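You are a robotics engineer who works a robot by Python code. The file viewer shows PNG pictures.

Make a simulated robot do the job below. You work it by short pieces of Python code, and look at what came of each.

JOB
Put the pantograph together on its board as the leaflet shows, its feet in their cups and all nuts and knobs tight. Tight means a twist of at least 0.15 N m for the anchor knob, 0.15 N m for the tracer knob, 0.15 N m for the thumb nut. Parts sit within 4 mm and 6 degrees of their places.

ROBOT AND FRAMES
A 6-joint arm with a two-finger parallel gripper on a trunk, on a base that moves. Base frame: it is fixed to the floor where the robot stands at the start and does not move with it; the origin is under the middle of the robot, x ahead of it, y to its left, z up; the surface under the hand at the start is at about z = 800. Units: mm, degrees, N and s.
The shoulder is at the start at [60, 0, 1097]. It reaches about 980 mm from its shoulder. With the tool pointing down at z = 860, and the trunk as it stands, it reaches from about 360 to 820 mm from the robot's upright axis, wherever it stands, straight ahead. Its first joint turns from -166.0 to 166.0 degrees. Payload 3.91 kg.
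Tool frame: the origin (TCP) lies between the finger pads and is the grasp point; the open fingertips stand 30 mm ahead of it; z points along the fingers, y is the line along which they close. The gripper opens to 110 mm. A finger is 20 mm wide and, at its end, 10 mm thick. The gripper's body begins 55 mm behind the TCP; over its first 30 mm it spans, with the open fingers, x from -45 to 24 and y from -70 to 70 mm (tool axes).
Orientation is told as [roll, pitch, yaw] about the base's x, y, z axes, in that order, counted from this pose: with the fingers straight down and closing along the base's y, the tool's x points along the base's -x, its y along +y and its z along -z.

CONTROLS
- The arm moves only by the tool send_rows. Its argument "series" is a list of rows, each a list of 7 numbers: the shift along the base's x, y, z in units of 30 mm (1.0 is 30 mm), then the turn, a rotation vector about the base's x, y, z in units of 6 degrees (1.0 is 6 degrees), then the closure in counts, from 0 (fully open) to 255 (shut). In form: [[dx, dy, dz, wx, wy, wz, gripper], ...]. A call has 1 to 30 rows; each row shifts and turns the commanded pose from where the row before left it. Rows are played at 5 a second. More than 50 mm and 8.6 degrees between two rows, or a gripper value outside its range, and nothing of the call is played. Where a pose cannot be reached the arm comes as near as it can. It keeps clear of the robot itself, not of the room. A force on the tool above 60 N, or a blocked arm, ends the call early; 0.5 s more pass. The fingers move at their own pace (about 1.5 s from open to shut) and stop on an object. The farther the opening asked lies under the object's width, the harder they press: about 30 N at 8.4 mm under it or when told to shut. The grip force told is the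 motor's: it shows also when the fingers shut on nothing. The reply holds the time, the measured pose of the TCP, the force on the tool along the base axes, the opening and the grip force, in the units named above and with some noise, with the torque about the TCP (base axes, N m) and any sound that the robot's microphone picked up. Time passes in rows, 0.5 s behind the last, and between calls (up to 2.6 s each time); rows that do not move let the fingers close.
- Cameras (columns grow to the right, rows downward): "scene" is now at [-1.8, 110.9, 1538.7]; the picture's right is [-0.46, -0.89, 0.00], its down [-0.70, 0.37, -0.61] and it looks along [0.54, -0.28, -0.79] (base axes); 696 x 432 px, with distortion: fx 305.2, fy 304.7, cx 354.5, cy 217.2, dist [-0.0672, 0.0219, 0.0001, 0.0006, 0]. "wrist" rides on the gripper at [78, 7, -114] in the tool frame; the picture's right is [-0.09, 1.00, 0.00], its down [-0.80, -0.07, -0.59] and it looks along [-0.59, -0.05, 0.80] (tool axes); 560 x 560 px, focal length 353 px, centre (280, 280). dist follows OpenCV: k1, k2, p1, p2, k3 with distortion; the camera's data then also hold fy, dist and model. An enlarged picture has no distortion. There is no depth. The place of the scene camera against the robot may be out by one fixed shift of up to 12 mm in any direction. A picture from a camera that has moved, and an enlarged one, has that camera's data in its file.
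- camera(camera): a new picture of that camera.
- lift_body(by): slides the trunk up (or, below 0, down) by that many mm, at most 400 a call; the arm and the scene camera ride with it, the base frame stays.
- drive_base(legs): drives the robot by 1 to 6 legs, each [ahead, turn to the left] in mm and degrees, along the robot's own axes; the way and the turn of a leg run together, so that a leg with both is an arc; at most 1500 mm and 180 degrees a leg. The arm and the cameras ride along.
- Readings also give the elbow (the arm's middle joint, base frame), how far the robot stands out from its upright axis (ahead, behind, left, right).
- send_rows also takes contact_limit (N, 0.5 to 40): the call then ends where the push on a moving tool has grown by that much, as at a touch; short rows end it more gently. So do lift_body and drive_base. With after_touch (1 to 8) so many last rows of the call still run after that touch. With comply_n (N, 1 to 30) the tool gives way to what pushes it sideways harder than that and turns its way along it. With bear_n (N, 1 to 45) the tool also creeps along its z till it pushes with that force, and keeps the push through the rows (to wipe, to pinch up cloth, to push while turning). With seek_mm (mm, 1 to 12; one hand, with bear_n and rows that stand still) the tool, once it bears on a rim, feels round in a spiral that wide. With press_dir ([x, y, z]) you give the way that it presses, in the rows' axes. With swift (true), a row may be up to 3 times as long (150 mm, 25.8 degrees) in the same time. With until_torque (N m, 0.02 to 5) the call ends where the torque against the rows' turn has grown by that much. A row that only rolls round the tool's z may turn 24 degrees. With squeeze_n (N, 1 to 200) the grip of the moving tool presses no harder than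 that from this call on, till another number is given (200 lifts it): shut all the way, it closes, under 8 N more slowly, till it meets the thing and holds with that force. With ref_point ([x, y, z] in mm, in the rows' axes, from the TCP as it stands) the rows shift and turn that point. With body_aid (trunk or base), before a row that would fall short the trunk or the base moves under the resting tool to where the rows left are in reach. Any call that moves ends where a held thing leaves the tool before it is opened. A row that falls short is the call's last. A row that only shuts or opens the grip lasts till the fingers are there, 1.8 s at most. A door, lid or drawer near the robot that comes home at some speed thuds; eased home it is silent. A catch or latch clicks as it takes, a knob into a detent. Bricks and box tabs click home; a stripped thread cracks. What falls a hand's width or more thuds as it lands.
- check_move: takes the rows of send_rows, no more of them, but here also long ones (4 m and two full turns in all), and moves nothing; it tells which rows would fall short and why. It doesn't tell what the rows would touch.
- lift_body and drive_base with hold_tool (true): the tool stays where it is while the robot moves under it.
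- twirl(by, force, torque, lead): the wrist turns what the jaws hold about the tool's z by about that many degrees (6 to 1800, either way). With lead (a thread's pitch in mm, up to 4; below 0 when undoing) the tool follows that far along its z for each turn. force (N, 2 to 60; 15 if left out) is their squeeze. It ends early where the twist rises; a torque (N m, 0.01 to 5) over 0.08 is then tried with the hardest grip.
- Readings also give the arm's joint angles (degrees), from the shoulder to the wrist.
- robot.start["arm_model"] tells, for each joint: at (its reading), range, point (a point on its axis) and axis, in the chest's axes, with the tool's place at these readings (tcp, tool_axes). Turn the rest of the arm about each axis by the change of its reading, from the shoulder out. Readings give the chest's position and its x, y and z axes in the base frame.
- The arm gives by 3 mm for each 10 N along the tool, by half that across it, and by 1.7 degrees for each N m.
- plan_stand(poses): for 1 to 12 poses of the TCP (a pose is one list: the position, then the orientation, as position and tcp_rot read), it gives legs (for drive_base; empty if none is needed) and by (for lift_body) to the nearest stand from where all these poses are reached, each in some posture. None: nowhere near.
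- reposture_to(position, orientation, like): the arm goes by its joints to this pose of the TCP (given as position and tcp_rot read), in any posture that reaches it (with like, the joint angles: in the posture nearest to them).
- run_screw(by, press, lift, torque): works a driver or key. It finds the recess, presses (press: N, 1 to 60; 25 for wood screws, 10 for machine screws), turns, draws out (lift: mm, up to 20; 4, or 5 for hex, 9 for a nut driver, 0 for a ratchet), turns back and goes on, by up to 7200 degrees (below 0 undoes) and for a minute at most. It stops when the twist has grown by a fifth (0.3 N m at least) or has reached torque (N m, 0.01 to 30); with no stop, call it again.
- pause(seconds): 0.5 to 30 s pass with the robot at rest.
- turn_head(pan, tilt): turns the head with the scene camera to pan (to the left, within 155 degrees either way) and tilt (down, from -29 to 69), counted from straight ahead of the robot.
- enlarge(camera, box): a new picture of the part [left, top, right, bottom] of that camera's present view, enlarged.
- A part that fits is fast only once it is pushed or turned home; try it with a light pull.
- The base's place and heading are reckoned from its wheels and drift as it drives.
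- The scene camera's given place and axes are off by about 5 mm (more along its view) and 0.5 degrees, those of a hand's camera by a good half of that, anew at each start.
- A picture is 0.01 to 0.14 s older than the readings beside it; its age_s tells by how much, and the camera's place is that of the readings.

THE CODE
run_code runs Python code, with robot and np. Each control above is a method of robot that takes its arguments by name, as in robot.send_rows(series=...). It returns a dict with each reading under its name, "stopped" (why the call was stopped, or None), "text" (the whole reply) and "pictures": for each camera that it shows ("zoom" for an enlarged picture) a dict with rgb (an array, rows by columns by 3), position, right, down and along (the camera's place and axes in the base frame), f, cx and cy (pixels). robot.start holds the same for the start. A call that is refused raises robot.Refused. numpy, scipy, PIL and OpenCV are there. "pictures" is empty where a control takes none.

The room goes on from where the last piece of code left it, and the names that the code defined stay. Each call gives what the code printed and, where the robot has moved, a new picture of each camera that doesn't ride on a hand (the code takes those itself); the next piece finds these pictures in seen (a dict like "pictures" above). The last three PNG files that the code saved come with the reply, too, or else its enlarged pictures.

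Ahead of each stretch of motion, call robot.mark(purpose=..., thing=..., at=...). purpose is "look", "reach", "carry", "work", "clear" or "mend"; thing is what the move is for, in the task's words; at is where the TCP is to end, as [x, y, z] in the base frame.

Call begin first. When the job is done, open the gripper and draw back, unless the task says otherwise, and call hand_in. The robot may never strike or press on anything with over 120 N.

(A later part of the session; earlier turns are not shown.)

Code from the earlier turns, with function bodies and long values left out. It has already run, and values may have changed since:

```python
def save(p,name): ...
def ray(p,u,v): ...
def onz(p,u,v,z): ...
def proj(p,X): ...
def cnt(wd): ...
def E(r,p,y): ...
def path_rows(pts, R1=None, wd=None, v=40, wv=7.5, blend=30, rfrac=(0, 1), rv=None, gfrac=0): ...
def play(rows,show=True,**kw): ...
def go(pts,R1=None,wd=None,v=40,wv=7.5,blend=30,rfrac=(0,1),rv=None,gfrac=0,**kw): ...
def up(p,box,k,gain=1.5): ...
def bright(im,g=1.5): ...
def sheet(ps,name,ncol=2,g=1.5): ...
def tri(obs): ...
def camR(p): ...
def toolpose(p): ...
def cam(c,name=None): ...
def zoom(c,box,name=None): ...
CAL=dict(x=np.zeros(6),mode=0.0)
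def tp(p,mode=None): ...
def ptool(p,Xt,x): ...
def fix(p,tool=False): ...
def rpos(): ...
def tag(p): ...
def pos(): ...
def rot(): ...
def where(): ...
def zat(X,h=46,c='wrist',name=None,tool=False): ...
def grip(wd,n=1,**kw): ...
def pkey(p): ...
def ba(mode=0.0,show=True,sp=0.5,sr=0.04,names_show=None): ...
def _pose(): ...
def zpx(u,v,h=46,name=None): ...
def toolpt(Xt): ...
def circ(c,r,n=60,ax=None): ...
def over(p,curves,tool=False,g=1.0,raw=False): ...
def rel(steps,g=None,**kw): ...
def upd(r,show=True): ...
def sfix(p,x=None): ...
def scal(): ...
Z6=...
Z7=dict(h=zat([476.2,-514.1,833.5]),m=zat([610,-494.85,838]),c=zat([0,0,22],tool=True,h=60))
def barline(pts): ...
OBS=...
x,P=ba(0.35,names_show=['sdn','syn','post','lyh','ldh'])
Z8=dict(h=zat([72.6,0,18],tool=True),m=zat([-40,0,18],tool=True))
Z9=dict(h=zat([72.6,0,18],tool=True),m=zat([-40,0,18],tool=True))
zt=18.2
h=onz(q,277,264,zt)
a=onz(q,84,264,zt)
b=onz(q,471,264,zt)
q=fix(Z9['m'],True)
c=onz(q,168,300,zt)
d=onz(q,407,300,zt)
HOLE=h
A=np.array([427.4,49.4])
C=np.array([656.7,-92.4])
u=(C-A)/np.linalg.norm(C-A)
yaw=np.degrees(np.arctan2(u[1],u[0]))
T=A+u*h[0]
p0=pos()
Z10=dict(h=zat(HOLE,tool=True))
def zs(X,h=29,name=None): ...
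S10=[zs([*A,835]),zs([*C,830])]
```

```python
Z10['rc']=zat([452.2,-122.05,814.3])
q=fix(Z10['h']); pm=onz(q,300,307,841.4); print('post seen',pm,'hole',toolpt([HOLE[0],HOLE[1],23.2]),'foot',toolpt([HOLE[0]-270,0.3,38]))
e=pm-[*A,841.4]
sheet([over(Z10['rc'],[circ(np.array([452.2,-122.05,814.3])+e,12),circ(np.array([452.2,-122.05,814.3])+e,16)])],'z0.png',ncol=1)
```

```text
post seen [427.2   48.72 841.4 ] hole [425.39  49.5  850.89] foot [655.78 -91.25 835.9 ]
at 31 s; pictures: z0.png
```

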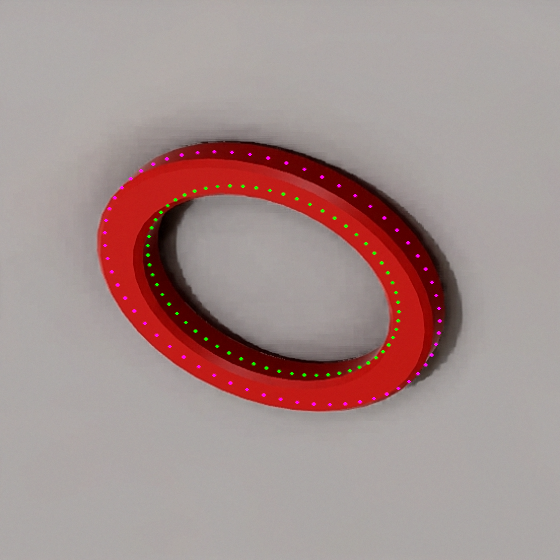

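```python
rel([(0.8,-0.5,-3.5,0.1,0,-0.15),(0.5,-0.4,-3,0.1,0,-0.1)])
where()
Z11=dict(h=zat(HOLE,tool=True))
print('hole',toolpt([HOLE[0],HOLE[1],23.2]),'foot',toolpt([HOLE[0]-270,0.3,38]))
hb=toolpt([HOLE[0],HOLE[1],23.2])
sheet([over(Z11['h'],[circ([hb[0],hb[1],841.4],2,n=24)])],'z0.png',ncol=1)
```

```text
t 32.5 pos [490.5, 9.1, 866.3] rot [-0.1, 0.2, -31.7] F [-0.5, 0.6, -0.1] M [0.05, 0.02, -0.02] w 18.6 gf 29.8 j [-1.3, 35.2, 0.0, 123.5, 0.2, 21.4, 32.8] stop None {}
cam-tool [490.91  10.   866.2 ] [  0.02   0.04 -31.73] read [490.5   9.1 866.3]
hole [428.62  48.4  843.05] foot [658.47 -93.23 828.06]
at 32 s; pictures: scene, z0.png
```

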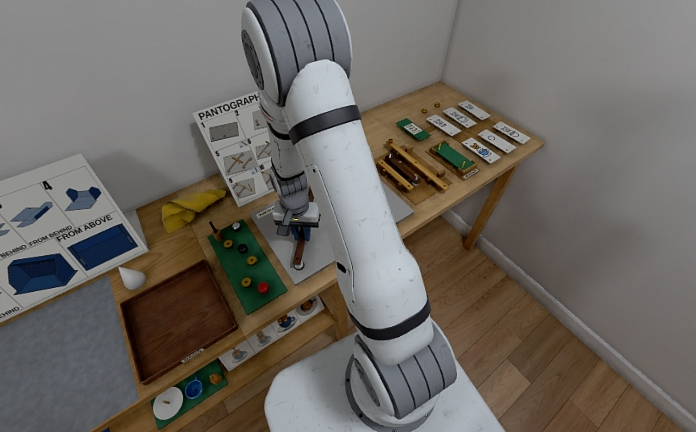

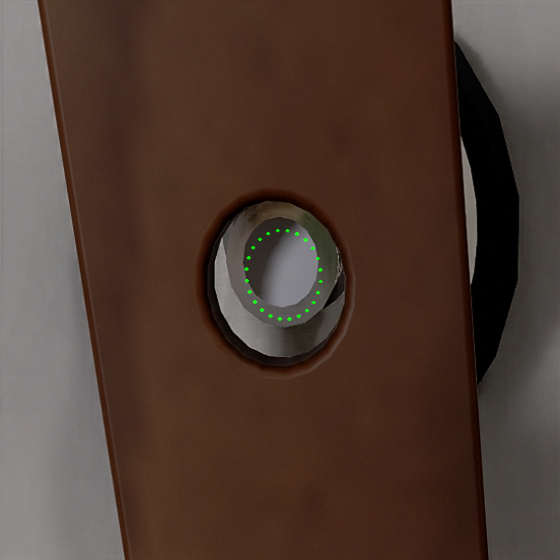

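```python
rel([(-0.3,0.15,-1.5),(0,0,-2),(0,0,-3),(0,0,-3),(0,0,-2.5),(0,0,-1.5),(0,0,-1.2),(0,0,-1),(0,0,-1),(0,0,-1),(0,0,-1)],contact_limit=4)
where()
print('hole',toolpt([HOLE[0],HOLE[1],23.2]),'foot',toolpt([HOLE[0]-270,0.3,38]))
sheet([zat(HOLE,tool=True),cam('wrist'),zs([*A,835]),zs([*C,820])],'z0.png')
```

```text
t 35.3 pos [490.5, 10.6, 850.0] rot [0.1, 0.1, -31.8] F [0.4, -0.7, 0.6] M [-0.03, -0.01, -0.01] w 18.6 gf 30.5 j [-1.4, 37.4, 0.0, 123.3, 0.0, 19.4, 33.2] stop stopped in row 11: the force on the tool changed by as much as was asked; the commanded pose now lies on the row's line, as far along as the tool got {}
cam-tool [489.97  10.85 849.73] [ -0.06   0.09 -31.81] read [490.5  10.6 850. ]
hole [427.7   49.33 826.64] foot [657.33 -92.65 811.44]
at 35 s; pictures: scene, z0.png
```

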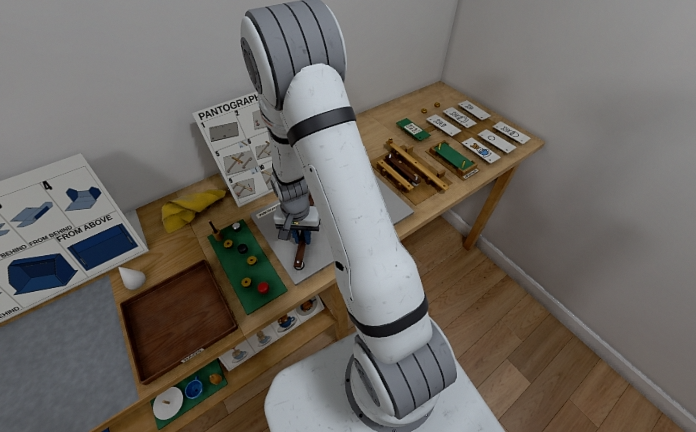

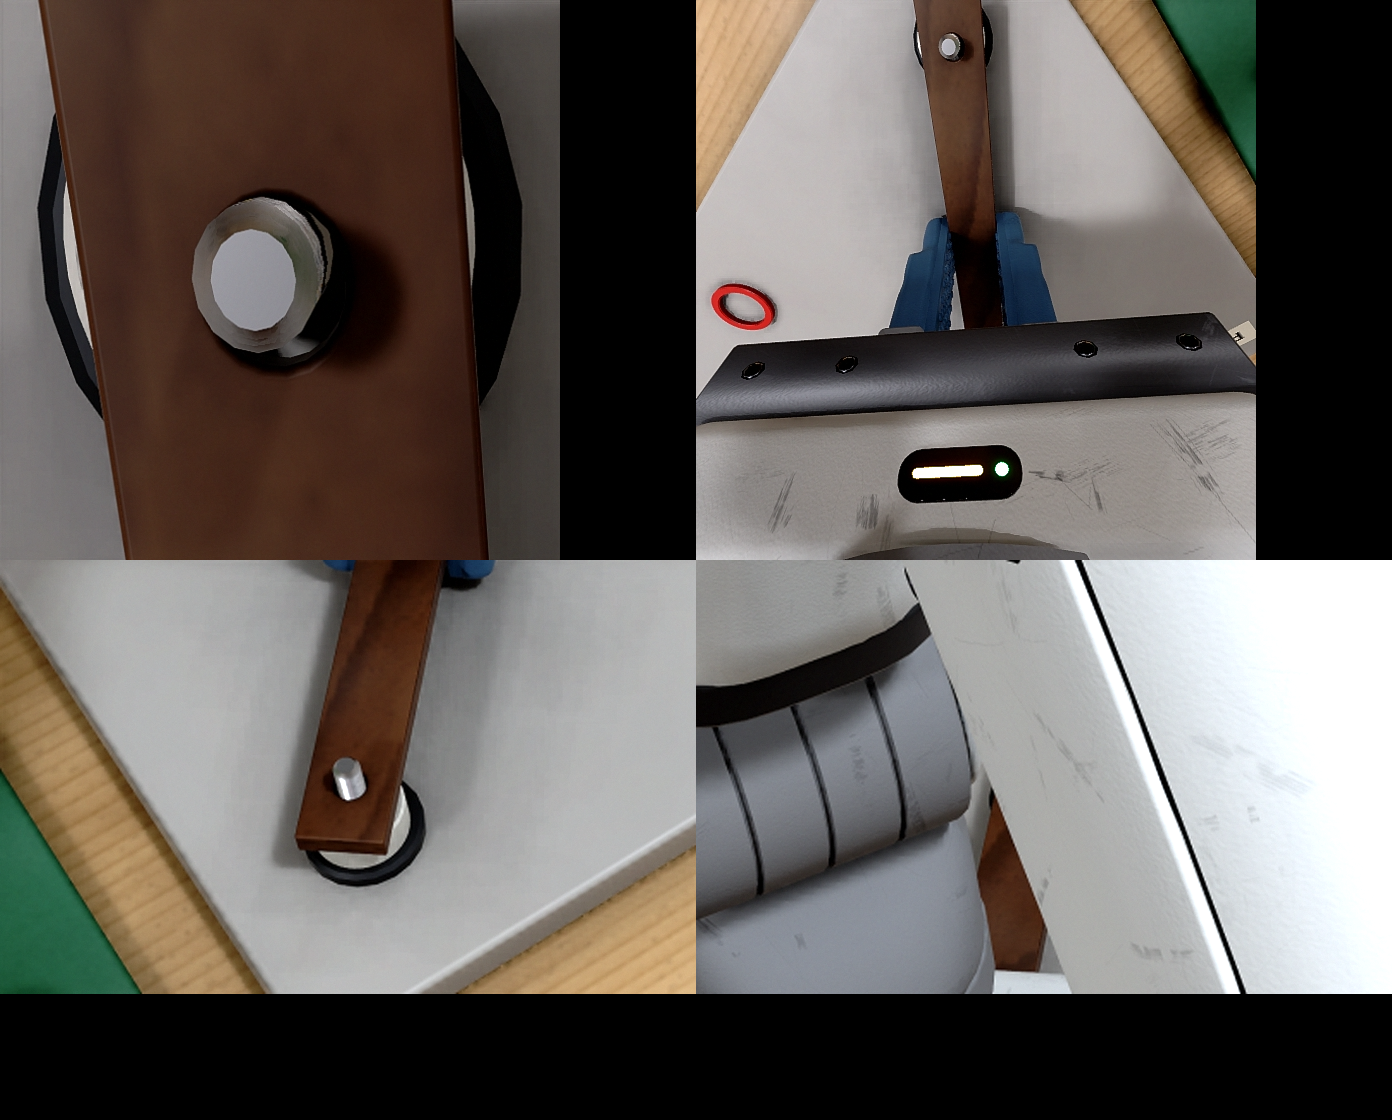

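```python
robot.mark(purpose='clear',thing='long dark bar',at=[490,11,905])
grip(27)
p0=pos()
robot.mark(purpose='reach',thing='short dark bar',at=[602.4,-392.8,853])
rows=path_rows([[p0[0],p0[1],915],[602.4,-392.8,915],[602.4,-392.8,880]],E(0,0,-172),v=40,wv=8.4,blend=35,rfrac=(0.06,0.98))
print(len(rows),robot.check_move(series=[[float(a) for a in r] for r in rows])['text'])
play(rows)
where()
w12=cam('wrist','w1.png')
S12=dict(C=zs([*C,825]),A=zs([*A,830]),M=zs([542,-21.5,835]))
sheet(S12.values(),'z0.png')
```

```text
t 36.1 pos [490.7, 10.6, 849.7] rot [0.0, 0.1, -31.8] F [-0.2, 0.0, -0.1] M [0.01, 0.02, 0.02] w 26.9 gf 0.0 j [-1.4, 37.5, 0.0, 123.3, 0.0, 19.3, 33.2] stop None {'mean force': [-0.51, 0.19, 0.63]}
20 every row is in reach
t 40.7 pos [602.9, -393.6, 879.6] rot [-0.2, 0.0, -172.0] F [-0.5, -0.6, -0.2] M [-0.03, 0.04, 0.02] w 26.9 gf 0.0 j [36.0, 57.1, 0.0, 70.7, 0.2, 52.3, 135.8] stop None {}
cam-tool [ 603.54 -392.47  880.91] [  -0.21   -0.13 -172.  ] read [ 602.9 -393.6  879.6]
at 41 s; pictures: scene, w1.png, z0.png
```

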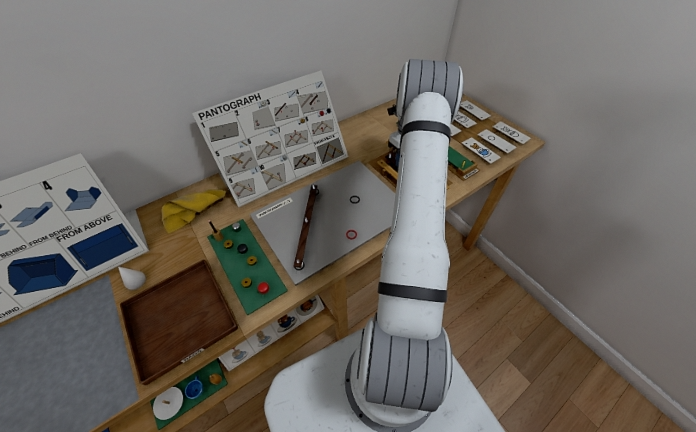

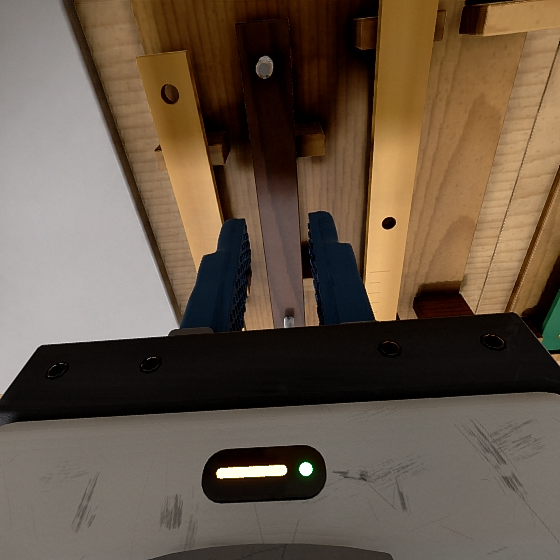

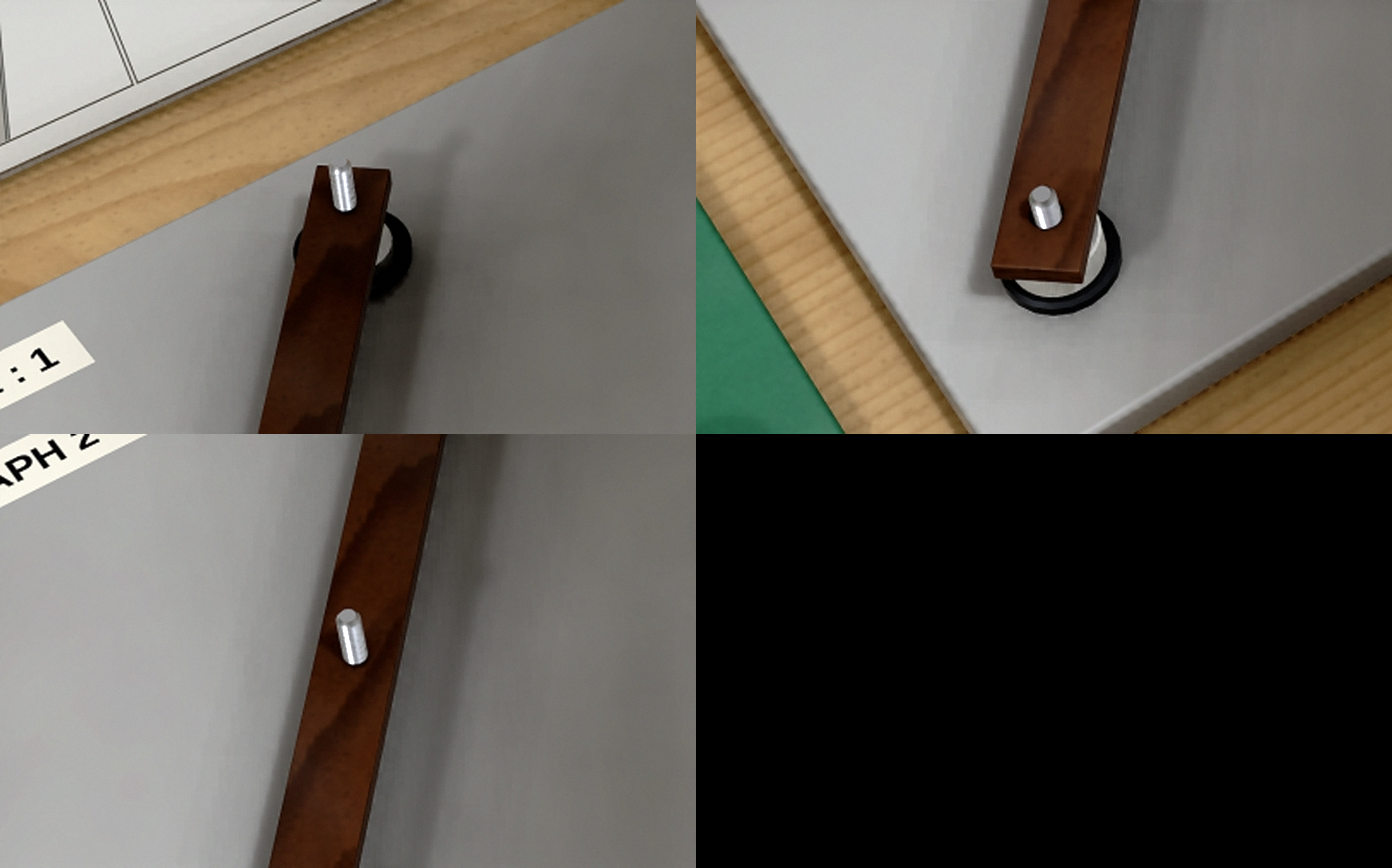

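```python
Z12=dict(f=zpx(264,66),n=zpx(289,300),sy=zpx(170,93),ly=zpx(389,223))
sheet(Z12.values(),'z0.png',g=2.0)
print('C stud',onz(sfix(S12['C']),340,161,846.5),'M',onz(sfix(S12['M']),348,182,846.5),'A',onz(sfix(S12['A']),346,193,841.4))
```

```text
C stud [658.15 -93.14 846.5 ] M [543.39 -21.83 846.5 ] A [427.54  49.27 841.4 ]
at 41 s; pictures: z0.png
```

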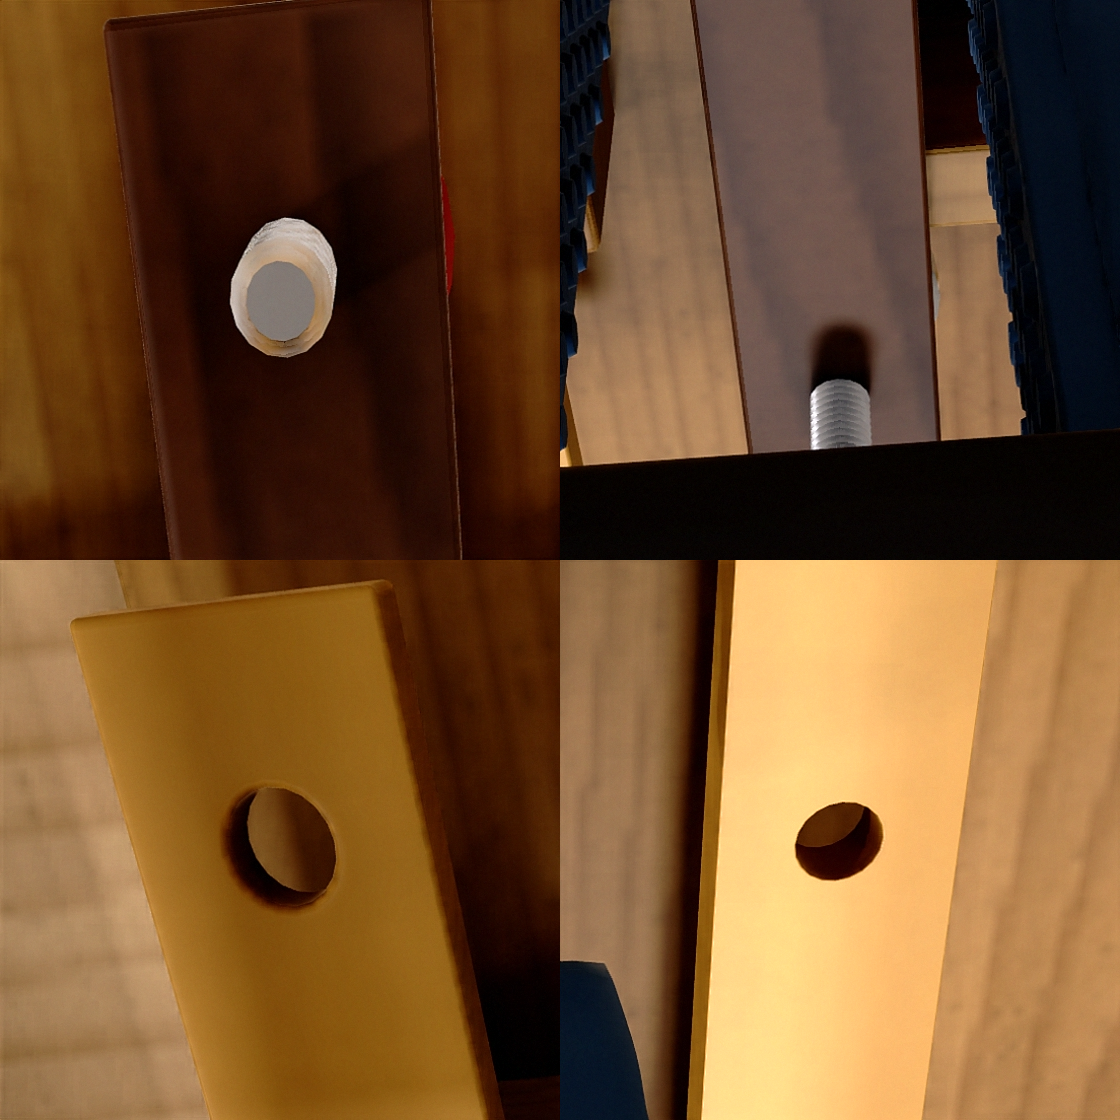

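```python
zb=833.3; t,R=_pose(); zt=t[2]-zb
for tool in (True,False):
    z0,z1=(zt,zt-15.4) if tool else (zb,zb+15.4)
    f=onz(fix(Z12['f'],tool),281,301,z1); q=fix(Z12['n'],tool); n=onz(q,281,402,z0); c=onz(q,182,402,z0); d=onz(q,378,402,z0)
    print('far',f,'near',n,'mid edges',(c+d)/2,np.linalg.norm(c-d),'len',np.linalg.norm((f-n)[:2]),barline([f,n]))
    print('sy far',onz(fix(Z12['sy'],tool),282,286,z0),'ly mid',onz(fix(Z12['ly'],tool),279,281,z0))
print(P['sdn'],P['syn'],P['lyh'])
```

```text
far [65.74  0.97 32.21] near [-69.83  -0.05  47.61] mid edges [-69.83  -0.15  47.61] 19.898872222503833 len 135.58007474898622 (np.float64(0.4329490284192798), np.float64(0.4745778637426278))
sy far [ 59.25 -38.83  47.61] ly mid [-8.32 55.34 47.61]
far [ 668.71 -384.18  848.7 ] near [ 534.1 -402.   833.3] mid edges [ 534.09 -401.9   833.3 ] 19.91663230348579 len 135.78391116308794 (np.float64(7.541924350902429), np.float64(-472.71045573278303))
sy far [ 656.67 -345.61  833.3 ] ly mid [ 602.97 -448.21  833.3 ]
[ 535.64 -402.02  848.72] [ 523.5  -364.89  832.85] [ 470.08 -467.45  830.99]
at 41 s; pictures: none, as the robot has not moved
```

```python
r=rel([(-0.8,-0.6,-5,0,0,-0.4),(0,0,-5),(0,0,-5),(0,0,-5),(0,0,-4.5),(0,0,-3)],contact_limit=4)
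where()
if not r['stopped']:
    pre=zat([0,0,20],tool=True,h=70)
    grip(0)
    Z13=dict(f=zat([66.5,0,12],tool=True),m=zat([-35,0,20],tool=True))
    sheet([pre,cam('wrist'),Z13['f'],Z13['m']],'z0.png',g=2)
    where()
```

```text
t 42.4 pos [602.5, -394.6, 852.2] rot [-0.2, 0.0, -172.4] F [0.0, 0.5, -1.2] M [0.01, -0.01, -0.02] w 26.9 gf 0.1 j [36.1, 59.5, 0.0, 70.8, 0.2, 49.9, 136.2] stop None {}
cam-tool [ 601.55 -393.96  851.98] [  -0.14   -0.1  -172.41] read [ 602.5 -394.6  852.2]
t 43.2 pos [602.5, -393.8, 852.7] rot [-0.2, 0.0, -172.4] F [-1.0, -0.3, -0.1] M [-0.01, 0.03, 0.04] w 19.0 gf 30.0 j [36.1, 59.4, 0.0, 70.7, 0.2, 50.0, 136.2] stop None {'mean force': [-0.2, -0.12, 0.03]}
cam-tool [ 601.54 -394.1   853.01] [  -0.1    -0.12 -172.36] read [ 602.5 -393.8  852.7]
at 43 s; pictures: scene, z0.png
```

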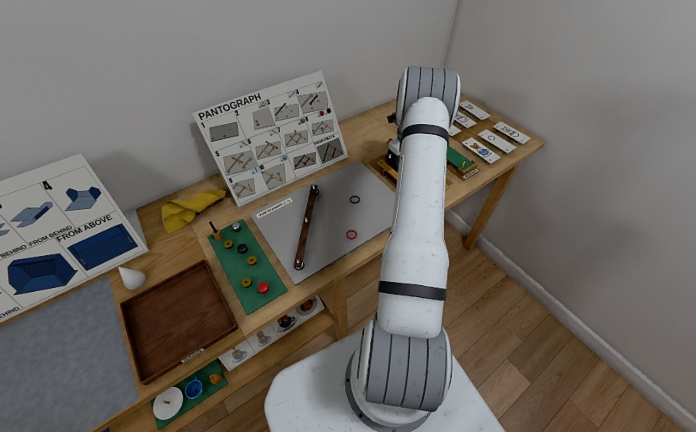

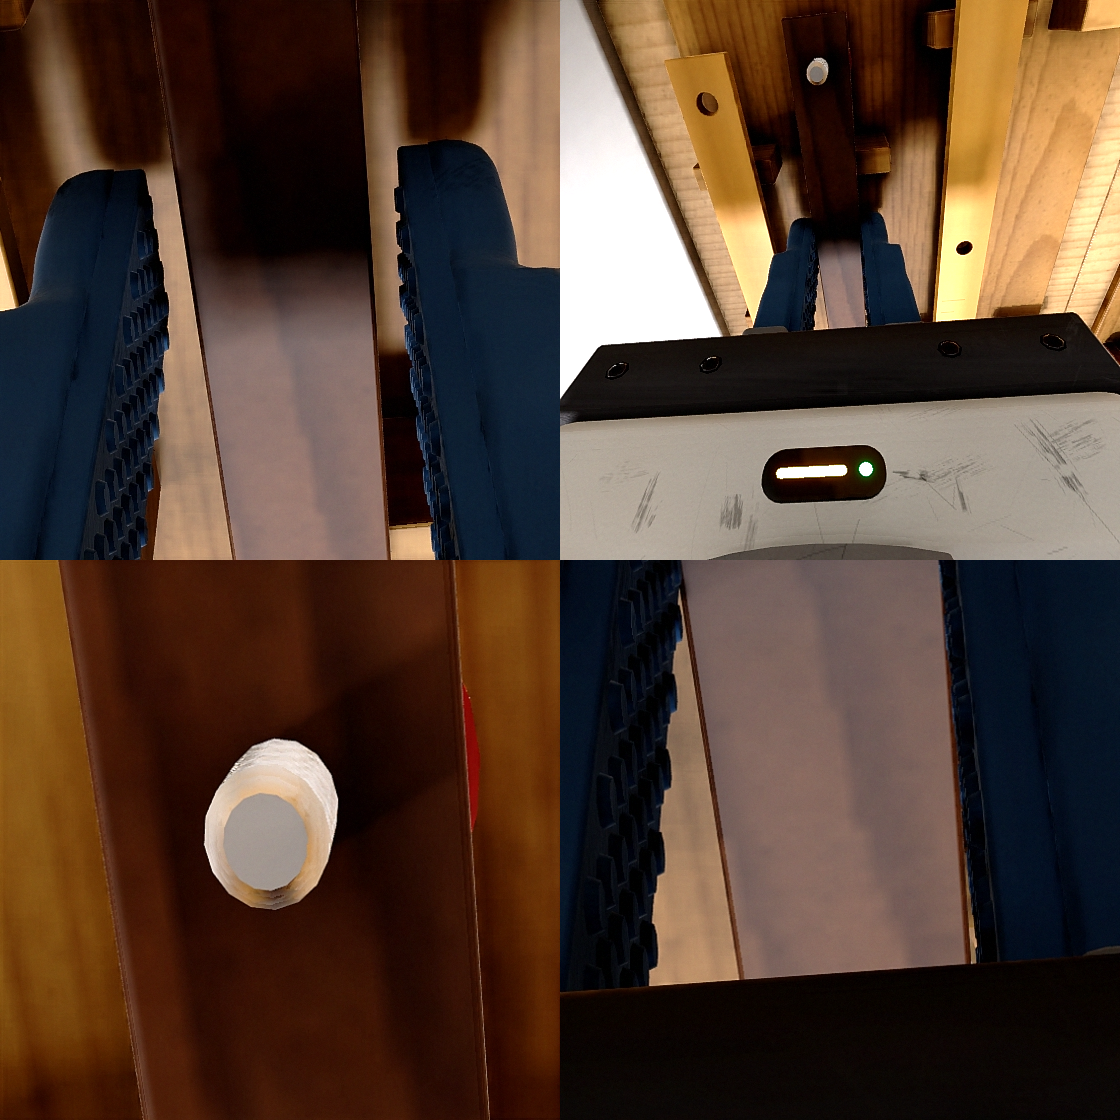

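```python
zt=19.7
q=fix(Z13['f'],True); ST=onz(q,265.5,282,zt-15.4); a=onz(q,91,240,zt); b=onz(q,470,240,zt)
q=fix(Z13['m'],True); c=onz(q,172,380,zt); d=onz(q,410,380,zt)
print(ST,barline([(a+b)/2,(c+d)/2]),b[1]-a[1],d[1]-c[1])
RC=np.array([452.4,-122.2]); B=np.array([567.3,-193.2]); u=(B-RC)/np.linalg.norm(B-RC); yaw=np.degrees(np.arctan2(u[1],u[0])); T=RC+u*ST[0]; print(yaw,T)
robot.mark(purpose='carry',thing='short dark bar',at=[float(T[0]),float(T[1]),851])
p0=pos()
go([[p0[0],p0[1],920],[T[0],T[1],920],[T[0],T[1],863]],E(0,0,yaw),v=36,wv=8.4,blend=30,rfrac=(0.1,0.92))
where()
Z14=dict(f=zat([ST[0],ST[1],25],tool=True,h=56))
print('red foot',toolpt([ST[0],ST[1],39.7]),'white foot',toolpt([ST[0]-135,0,39.7]))
sheet([cam('wrist'),over(Z14['f'],[circ([*RC,814.5],16)]),zs([*RC,820]),zs([*B,820])],'z0.png')
```

```text
[67.31 -0.14  4.3 ] (np.float64(0.02885366997398377), np.float64(-0.09197862276517339)) 20.132186412453233 19.998736599448186
-31.713106221416176 [ 509.66 -157.58]
t 48.2 pos [511.4, -159.2, 862.4] rot [0.1, 0.4, -31.8] F [0.2, -0.8, -0.3] M [0.03, 0.01, 0.02] w 19.0 gf 30.1 j [19.5, 39.1, 0.0, 114.8, 0.5, 26.4, 11.9] stop None {}
cam-tool [ 510.38 -157.84  862.87] [  0.08   0.2  -31.96] read [ 511.4 -159.2  862.4]
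red foot [ 453.1  -122.21  823.4 ] white foot [ 567.71 -193.55  822.93]
at 48 s; pictures: scene, z0.png
```

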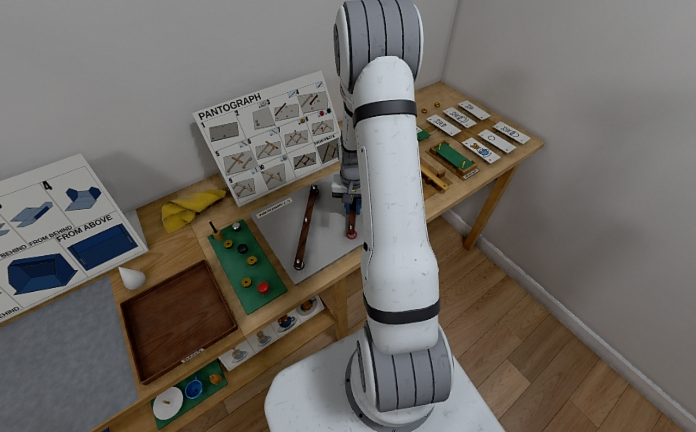

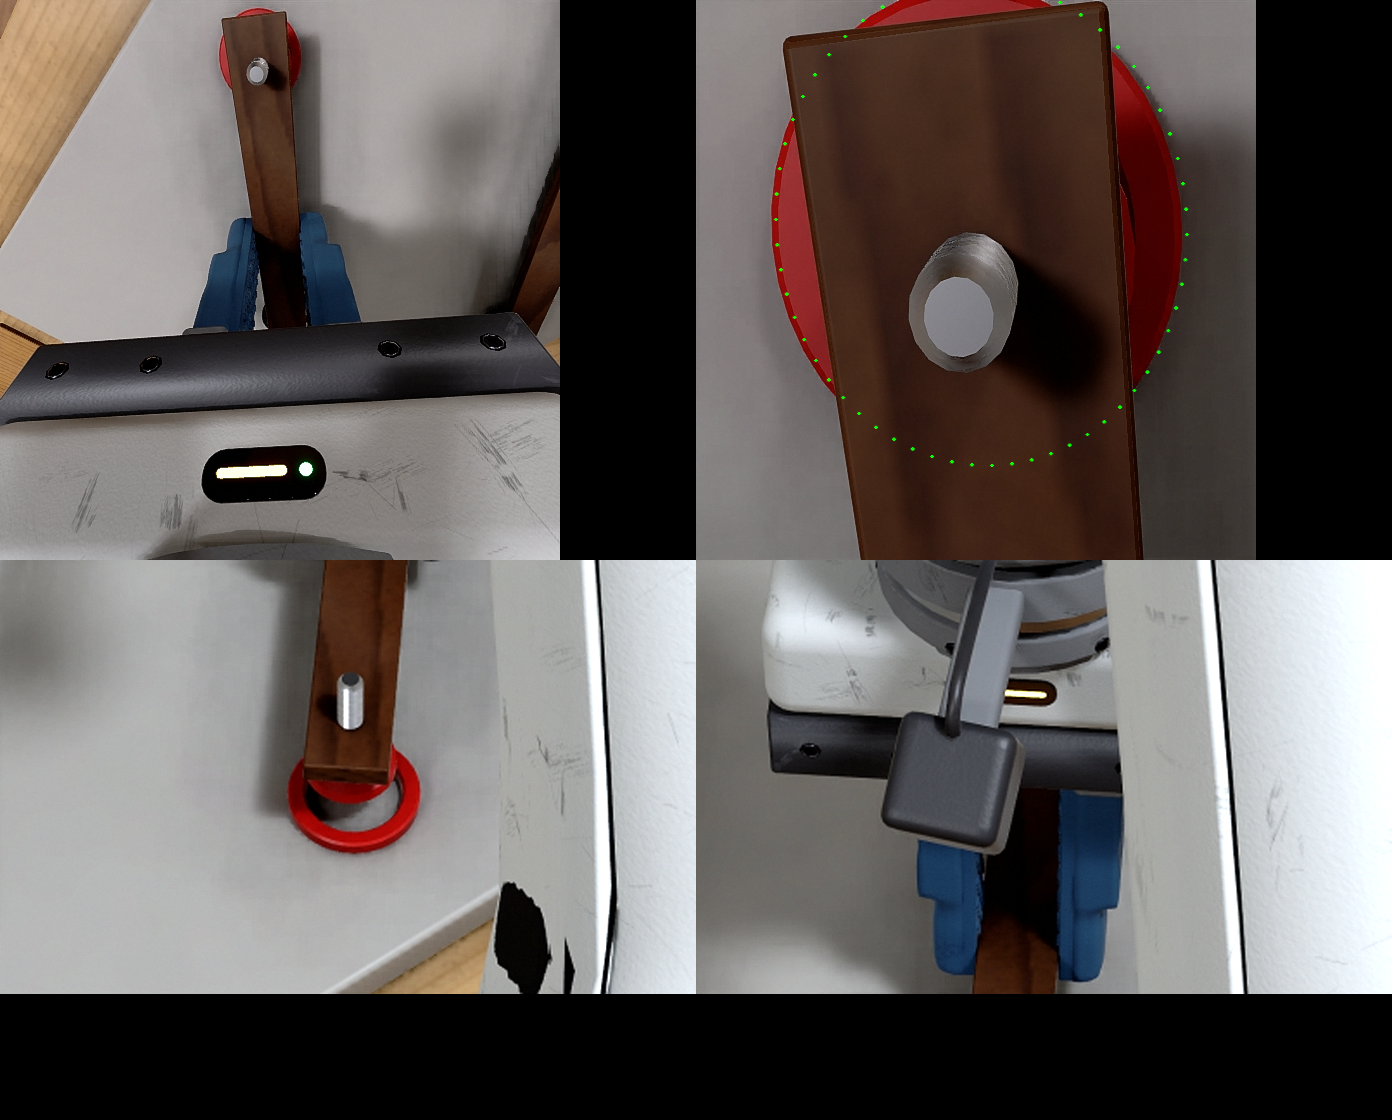

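```python
rel([(-0.5,-0.25,-3,0,-0.1,0.12),(0,0,-3),(0,0,-2),(0,0,-1.5),(0,0,-1.2),(0,0,-1),(0,0,-1),(0,0,-1)],contact_limit=4)
where()
Z15=dict(f=zat([ST[0],ST[1],25],tool=True,h=56))
print('red foot',toolpt([ST[0],ST[1],39.7]),'white foot',toolpt([ST[0]-135,0,39.7]))
rf=toolpt([ST[0],ST[1],39.7])
sheet([over(Z15['f'],[circ([*rf[:2],814.5],16)]),zs([*RC,820])],'z0.png')
```

```text
t 50.3 pos [510.3, -158.2, 850.0] rot [-0.1, 0.1, -31.6] F [-0.9, -0.4, 0.9] M [-0.01, 0.02, -0.02] w 19.0 gf 30.5 j [19.3, 40.6, 0.0, 114.7, 0.0, 25.0, 12.3] stop stopped in row 8: the force on the tool changed by as much as was asked; the commanded pose now lies on the row's line, as far along as the tool got {}
cam-tool [ 509.76 -157.69  851.07] [ -0.11   0.13 -31.69] read [ 510.3 -158.2  850. ]
red foot [ 452.3  -122.46  811.52] white foot [ 567.24 -193.26  811.22]
at 50 s; pictures: scene, z0.png
```

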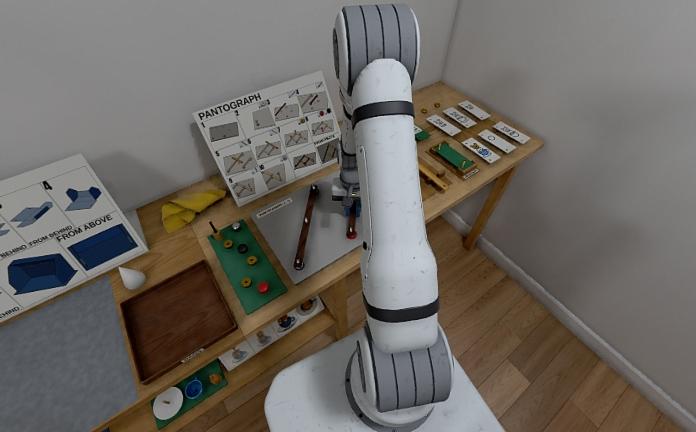

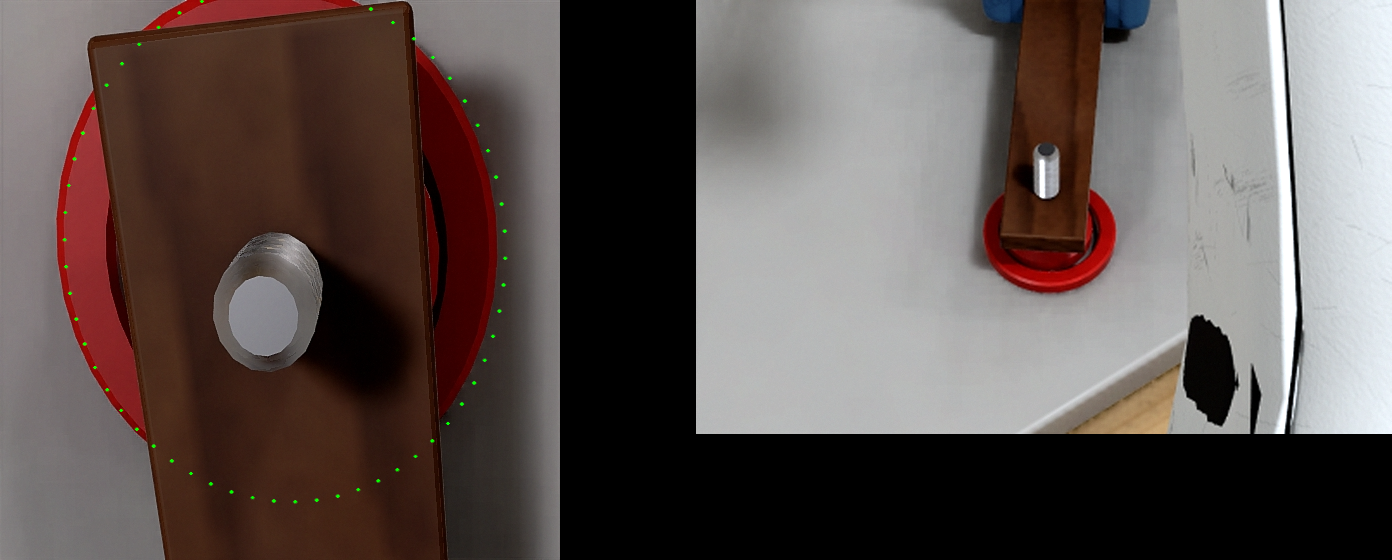

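```python
robot.mark(purpose='clear',thing='short dark bar',at=[510,-158,900])
grip(32)
Z16=dict(rs=zat([*RC,846.5]))
p0=pos()
SYn=np.array([523.2,-364.8]); SYf=np.array([656.7,-345.6]); u=(SYf-SYn)/np.linalg.norm(SYf-SYn); yaw=np.degrees(np.arctan2(u[1],u[0])); G=SYn+69*u; print(G,yaw)
robot.mark(purpose='reach',thing='short yellow bar',at=[float(G[0]),float(G[1]),853])
go([[p0[0],p0[1],905],[*G,905],[*G,875]],E(0,0,yaw),v=38,blend=30,rfrac=(0.1,0.9))
where()
Z17=dict(n=zat([*SYn,833.2]),f=zat([*SYf,833.2]))
sheet([cam('wrist'),Z16['rs'],Z17['n'],Z17['f']],'z0.png',g=1.2)
S17=dict(B=zs([*B,828]),R=zs([*RC,828]))
sheet(S17.values(),'z1.png')
```

```text
t 50.8 pos [509.4, -156.9, 851.6] rot [-0.1, 0.1, -31.6] F [-0.2, -0.3, 0.5] M [0.03, 0.02, 0.02] w 32.0 gf 0.1 j [19.3, 40.5, 0.0, 114.9, -0.1, 24.8, 12.4] stop None {'mean force': [-0.17, 0.06, 0.16]}
[ 591.5  -354.98] 8.184171963314247
t 53.3 pos [591.6, -354.2, 874.8] rot [0.1, 0.0, 8.6] F [-0.1, -0.1, 0.4] M [0.01, 0.02, 0.01] w 32.0 gf 0.1 j [33.7, 53.4, 0.0, 79.8, 0.0, 47.0, -42.4] stop None {}
cam-tool [ 591.67 -354.1   874.54] [0.04 0.07 8.51] read [ 591.6 -354.2  874.8]
at 53 s; pictures: scene, z0.png, z1.png
```

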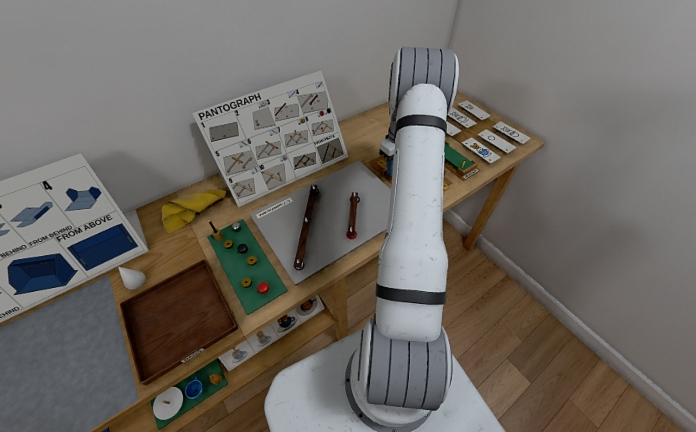

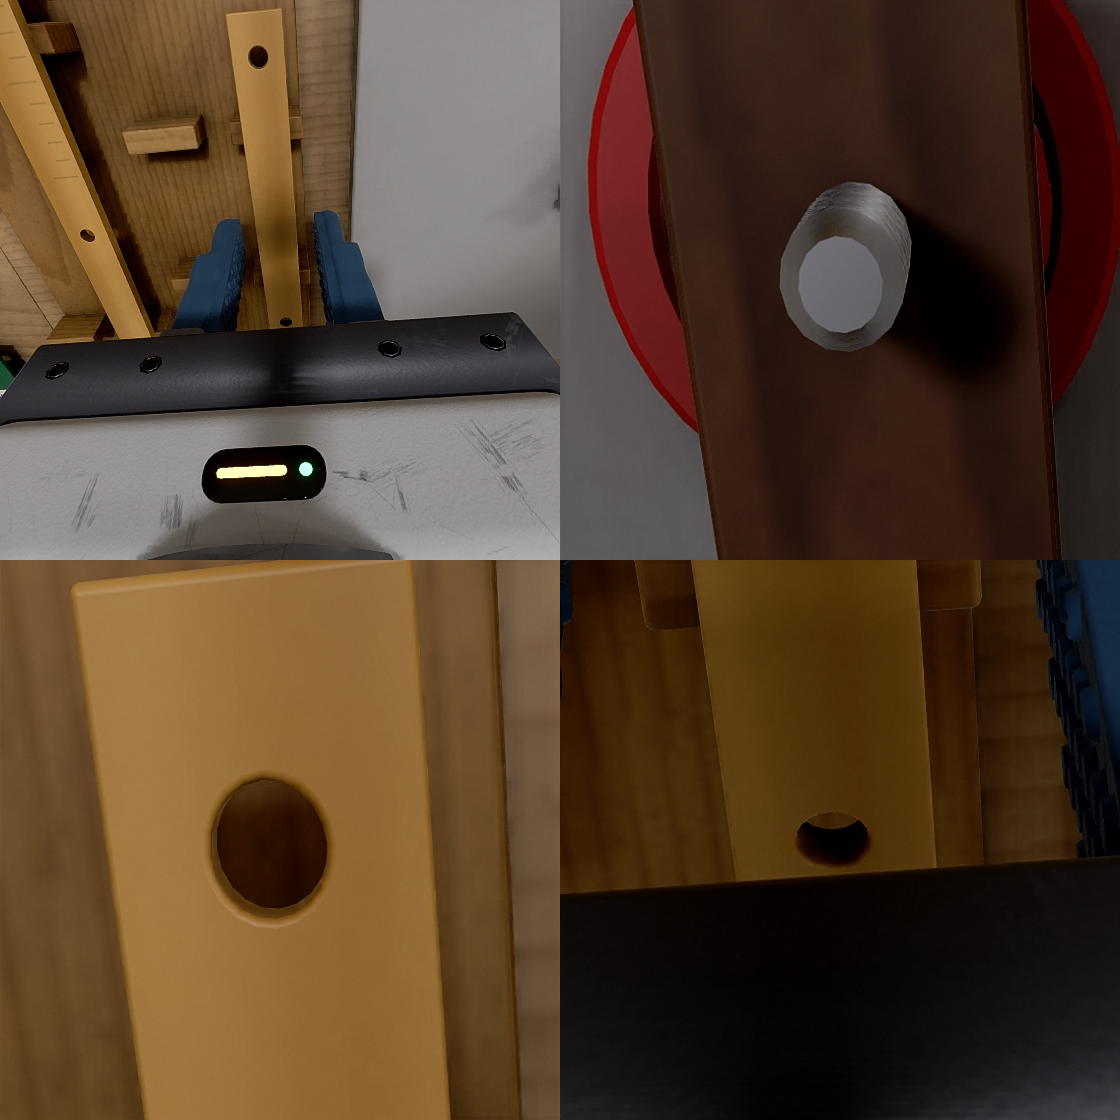

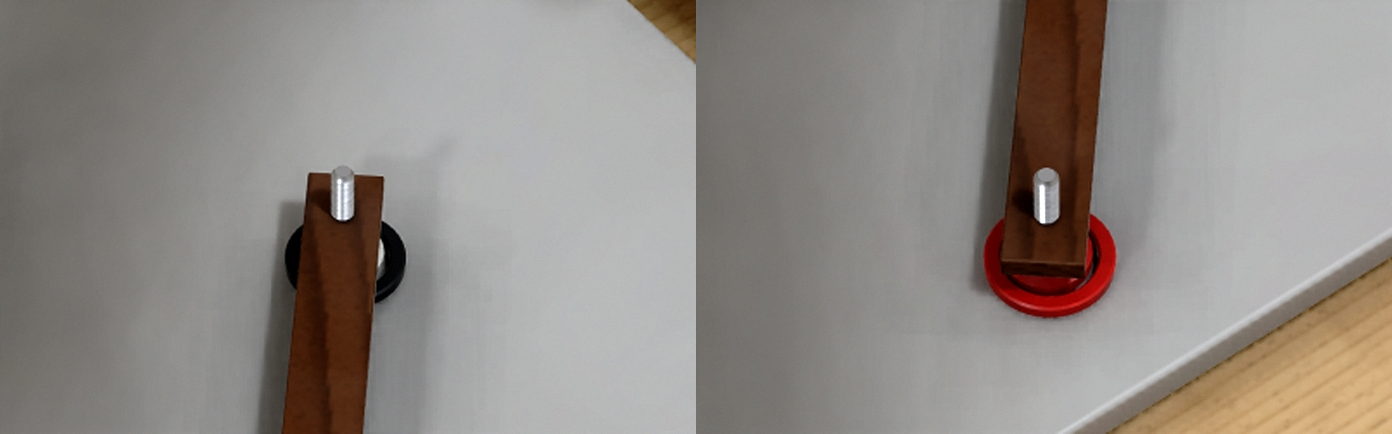

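```python
t,R=_pose(); zt=t[2]-833.2
n=onz(fix(Z17['n'],True),271.5,289,zt); f=onz(fix(Z17['f'],True),273,279,zt); print(n,f,np.linalg.norm(n-f),barline([n,f]))
Z17['lym']=zpx(88,235)
S17.update(C=zs([*C,825]),A=zs([*A,830]),M=zs([542,-21.5,835]))
ims=[up(S17[k],[310,140,380,240],5,1.0) for k in 'AMCBR']
sheet(ims,'z0.png',ncol=5,g=1.3); sheet([Z17['lym']],'z1.png',ncol=1,g=1.2)
print('red stud',onz(fix(Z16['rs']),280.5,285,846.7))
```

```text
[68.9  -1.03 41.34] [-65.31  -1.85  41.34] 134.21752857103593 (np.float64(0.349822144662097), np.float64(-1.4499671144373845))
red stud [ 452.58 -122.37  846.7 ]
at 53 s; pictures: z0.png, z1.png
```

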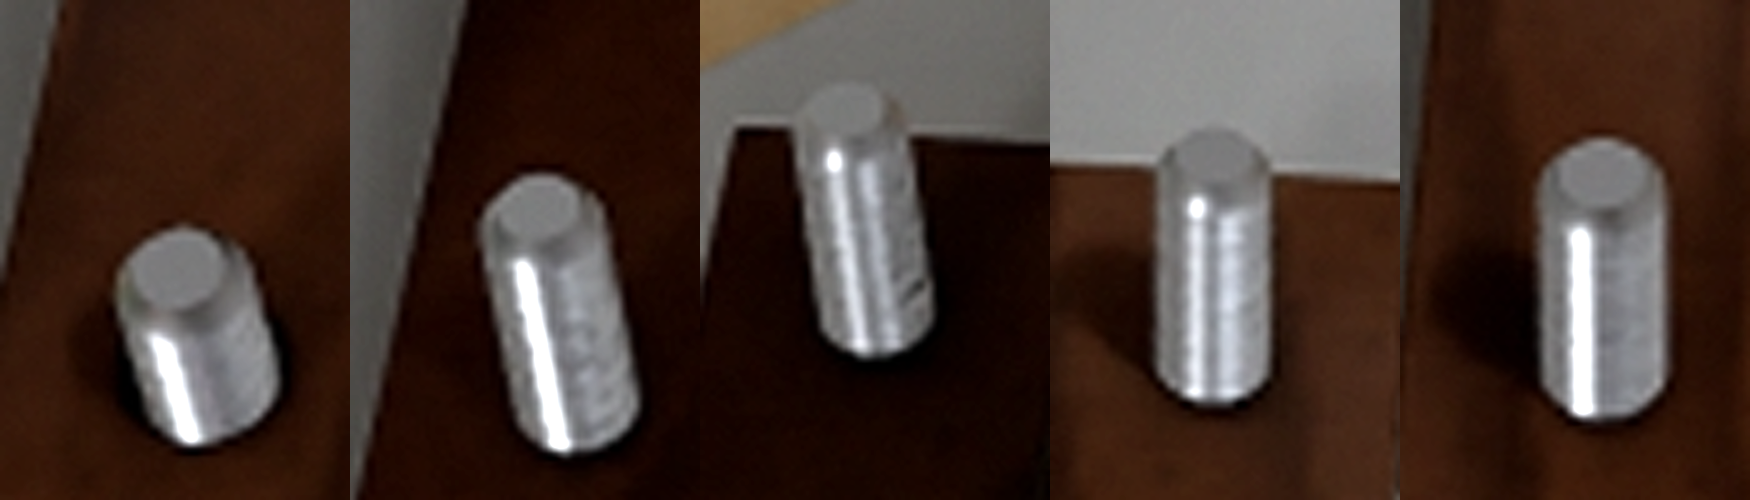

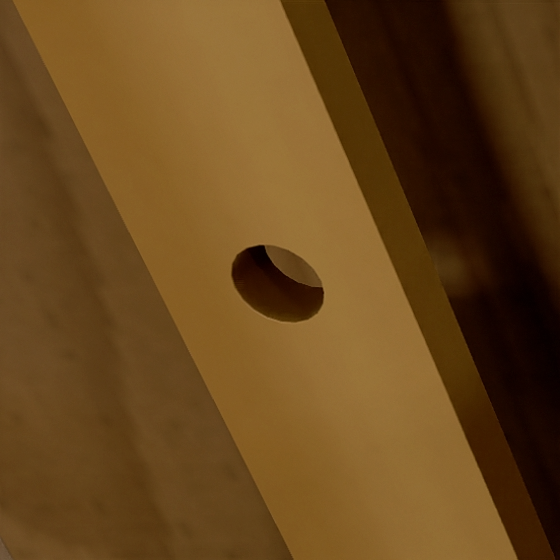

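```python
OBS+=[('lym',Z17['lym'],278,283.5),('lym',Z12['ly'],279,281),('syf',Z12['sy'],282,286),('syf',Z17['f'],273,279),('syn',Z17['n'],271.5,289),('post',Z10['h'],300,307),('redcup',Z10['rc'],266,288)]
for m in (0,0.7): ba(m,False)
x,P=ba(0.35,names_show=['syf','syn','post','lyh','lym','redcup','nutA','nutB','steel']); CAL['x']=x
px=dict(A=(177,270),M=(539-350,208),C=(845-700,110),B=(1213-1050,161),R=(1600-1400,175))
for zz in (846.5,847.5):
    ST5={k:onz(sfix(S17[k]),310+px[k][0]/5,140+px[k][1]/5,zz-5 if k=='A' else zz) for k in px}
    print(ST5)
    for a,b in ('AM','MC','RB','RM','BC'):
        d=(ST5[b]-ST5[a])[:2]; print(a,b,round(np.linalg.norm(d),2),round(np.degrees(np.arctan2(d[1],d[0])),2))
```

```text
mode 0 cost 51.4 dof 50 cal [ 1.47  0.65  0.51  0.01  0.    0.35  0.71 -0.24 -0.02] sd [0.4  0.23 0.66 0.11 0.07 0.05]
mode 0.7 cost 36.2 dof 50 cal [ 1.29  0.63  0.35  0.09 -0.    0.32  0.73 -0.24 -0.01] sd [0.4  0.23 0.66 0.11 0.07 0.05]
mode 0.35 cost 34.7 dof 50 cal [ 1.38  0.64  0.43  0.05 -0.    0.33  0.72 -0.24 -0.02] sd [0.4  0.23 0.66 0.11 0.07 0.05]
   lyh [ 470.19 -467.48  831.13] [0.39 0.62 2.32] res [ 0.1 -0.2 -0.1  0.3]
   lym [ 603.29 -448.12  833.79] [0.34 0.48 0.84] res [-0.2  0.  -0.2 -0.1]
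   nutA [442.2  190.37 818.76] [0.42 0.37 0.98] res [-0.1  0.4 -0.1 -0.2]
   nutB [499.82 158.97 818.75] [0.51 0.35 1.01] res [ 0.1 -0.2  0.   0.1]
   post [427.44  49.24 841.91] [0.33 0.3  0.84] res [ 0.1 -0.4  0.1 -0.9  0.1  0.2  0.3  0.5]
   redcup [ 451.56 -122.01  814.89] [0.35 0.43 0.89] res [-0.4 -0.3  0.8  1.4 -0.3 -1.1]
   steel [630.08 167.65 825.58] [0.61 0.43 1.08] res [-0.  -0.2  0.   0.2]
   syf [ 656.67 -345.96  833.2 ] [0.47 0.36 0.86] res [0.3 0.  0.3 0.1]
   syn [ 523.6  -365.04  832.94] [0.36 0.3  0.81] res [-0.1 -0.5 -0.   0.4  0.  -0. ]
[[-0.38  0.05 -0.16  0.01  0.   -0.  ]
 [-0.27 -0.15 -0.21 -0.    0.   -0.  ]
 [ 0.45  0.04  0.9  -0.02 -0.01  0.04]
 [ 0.51 -0.25 -0.03 -0.   -0.01 -0.  ]
 [-0.12  0.23  0.15  0.    0.   -0.01]
 [-0.07  0.23  0.27 -0.   -0.    0.  ]
 [-0.03 -0.23 -0.27 -0.    0.   -0.  ]
 [ 0.15  0.34 -0.8   0.02  0.   -0.03]]
{'A': array([427.27,  49.44, 841.5 ]), 'M': array([543.48, -21.88, 846.5 ]), 'C': array([657.88, -92.8 , 846.5 ]), 'B': array([ 567.6 , -192.62,  846.5 ]), 'R': array([ 453.21, -121.96,  846.5 ])}
A M 136.35 -31.54
M C 134.6 -31.8
R B 134.46 -31.7
R M 134.79 47.95
B C 134.59 47.87
{'A': array([426.66,  49.52, 842.5 ]), 'M': array([542.71, -21.7 , 847.5 ]), 'C': array([656.94, -92.52, 847.5 ]), 'B': array([ 566.79, -192.19,  847.5 ]), 'R': array([ 452.56, -121.64,  847.5 ])}
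A M 136.15 -31.54
M C 134.41 -31.8
R B 134.26 -31.7
R M 134.59 47.95
B C 134.4 47.87
at 53 s; pictures: none, as the robot has not moved
```

```python
r=rel([(0.15,-1.1,-5,0,0,-0.3),(0,0,-5),(0,0,-5),(0,0,-4),(0,0,-2)],contact_limit=4)
where()
if not r['stopped']:
    grip(0)
    Z18=dict(f=zat([69,0,20],tool=True),m=zat([-35,0,20],tool=True))
    sheet([Z18['f'],Z18['m']],'z0.png',g=1.3)
    where()
```

```text
t 54.6 pos [592.4, -356.2, 854.5] rot [0.1, 0.1, 8.0] F [0.7, 0.4, 0.2] M [-0.06, 0.0, 0.02] w 32.0 gf 0.0 j [33.8, 55.5, 0.0, 79.2, 0.0, 45.4, -41.9] stop None {}
cam-tool [ 591.41 -354.96  853.94] [0.11 0.04 7.99] read [ 592.4 -356.2  854.5]
t 55.4 pos [592.5, -356.9, 855.2] rot [0.1, 0.1, 8.0] F [-0.1, 0.5, 0.4] M [0.01, 0.01, -0.04] w 18.7 gf 30.1 j [33.8, 55.4, 0.0, 79.2, 0.0, 45.5, -41.9] stop None {'mean force': [-0.09, 0.09, -0.15]}
cam-tool [ 592.6  -356.59  854.8 ] [-0.02  0.02  8.01] read [ 592.5 -356.9  855.2]
at 55 s; pictures: scene, z0.png
```

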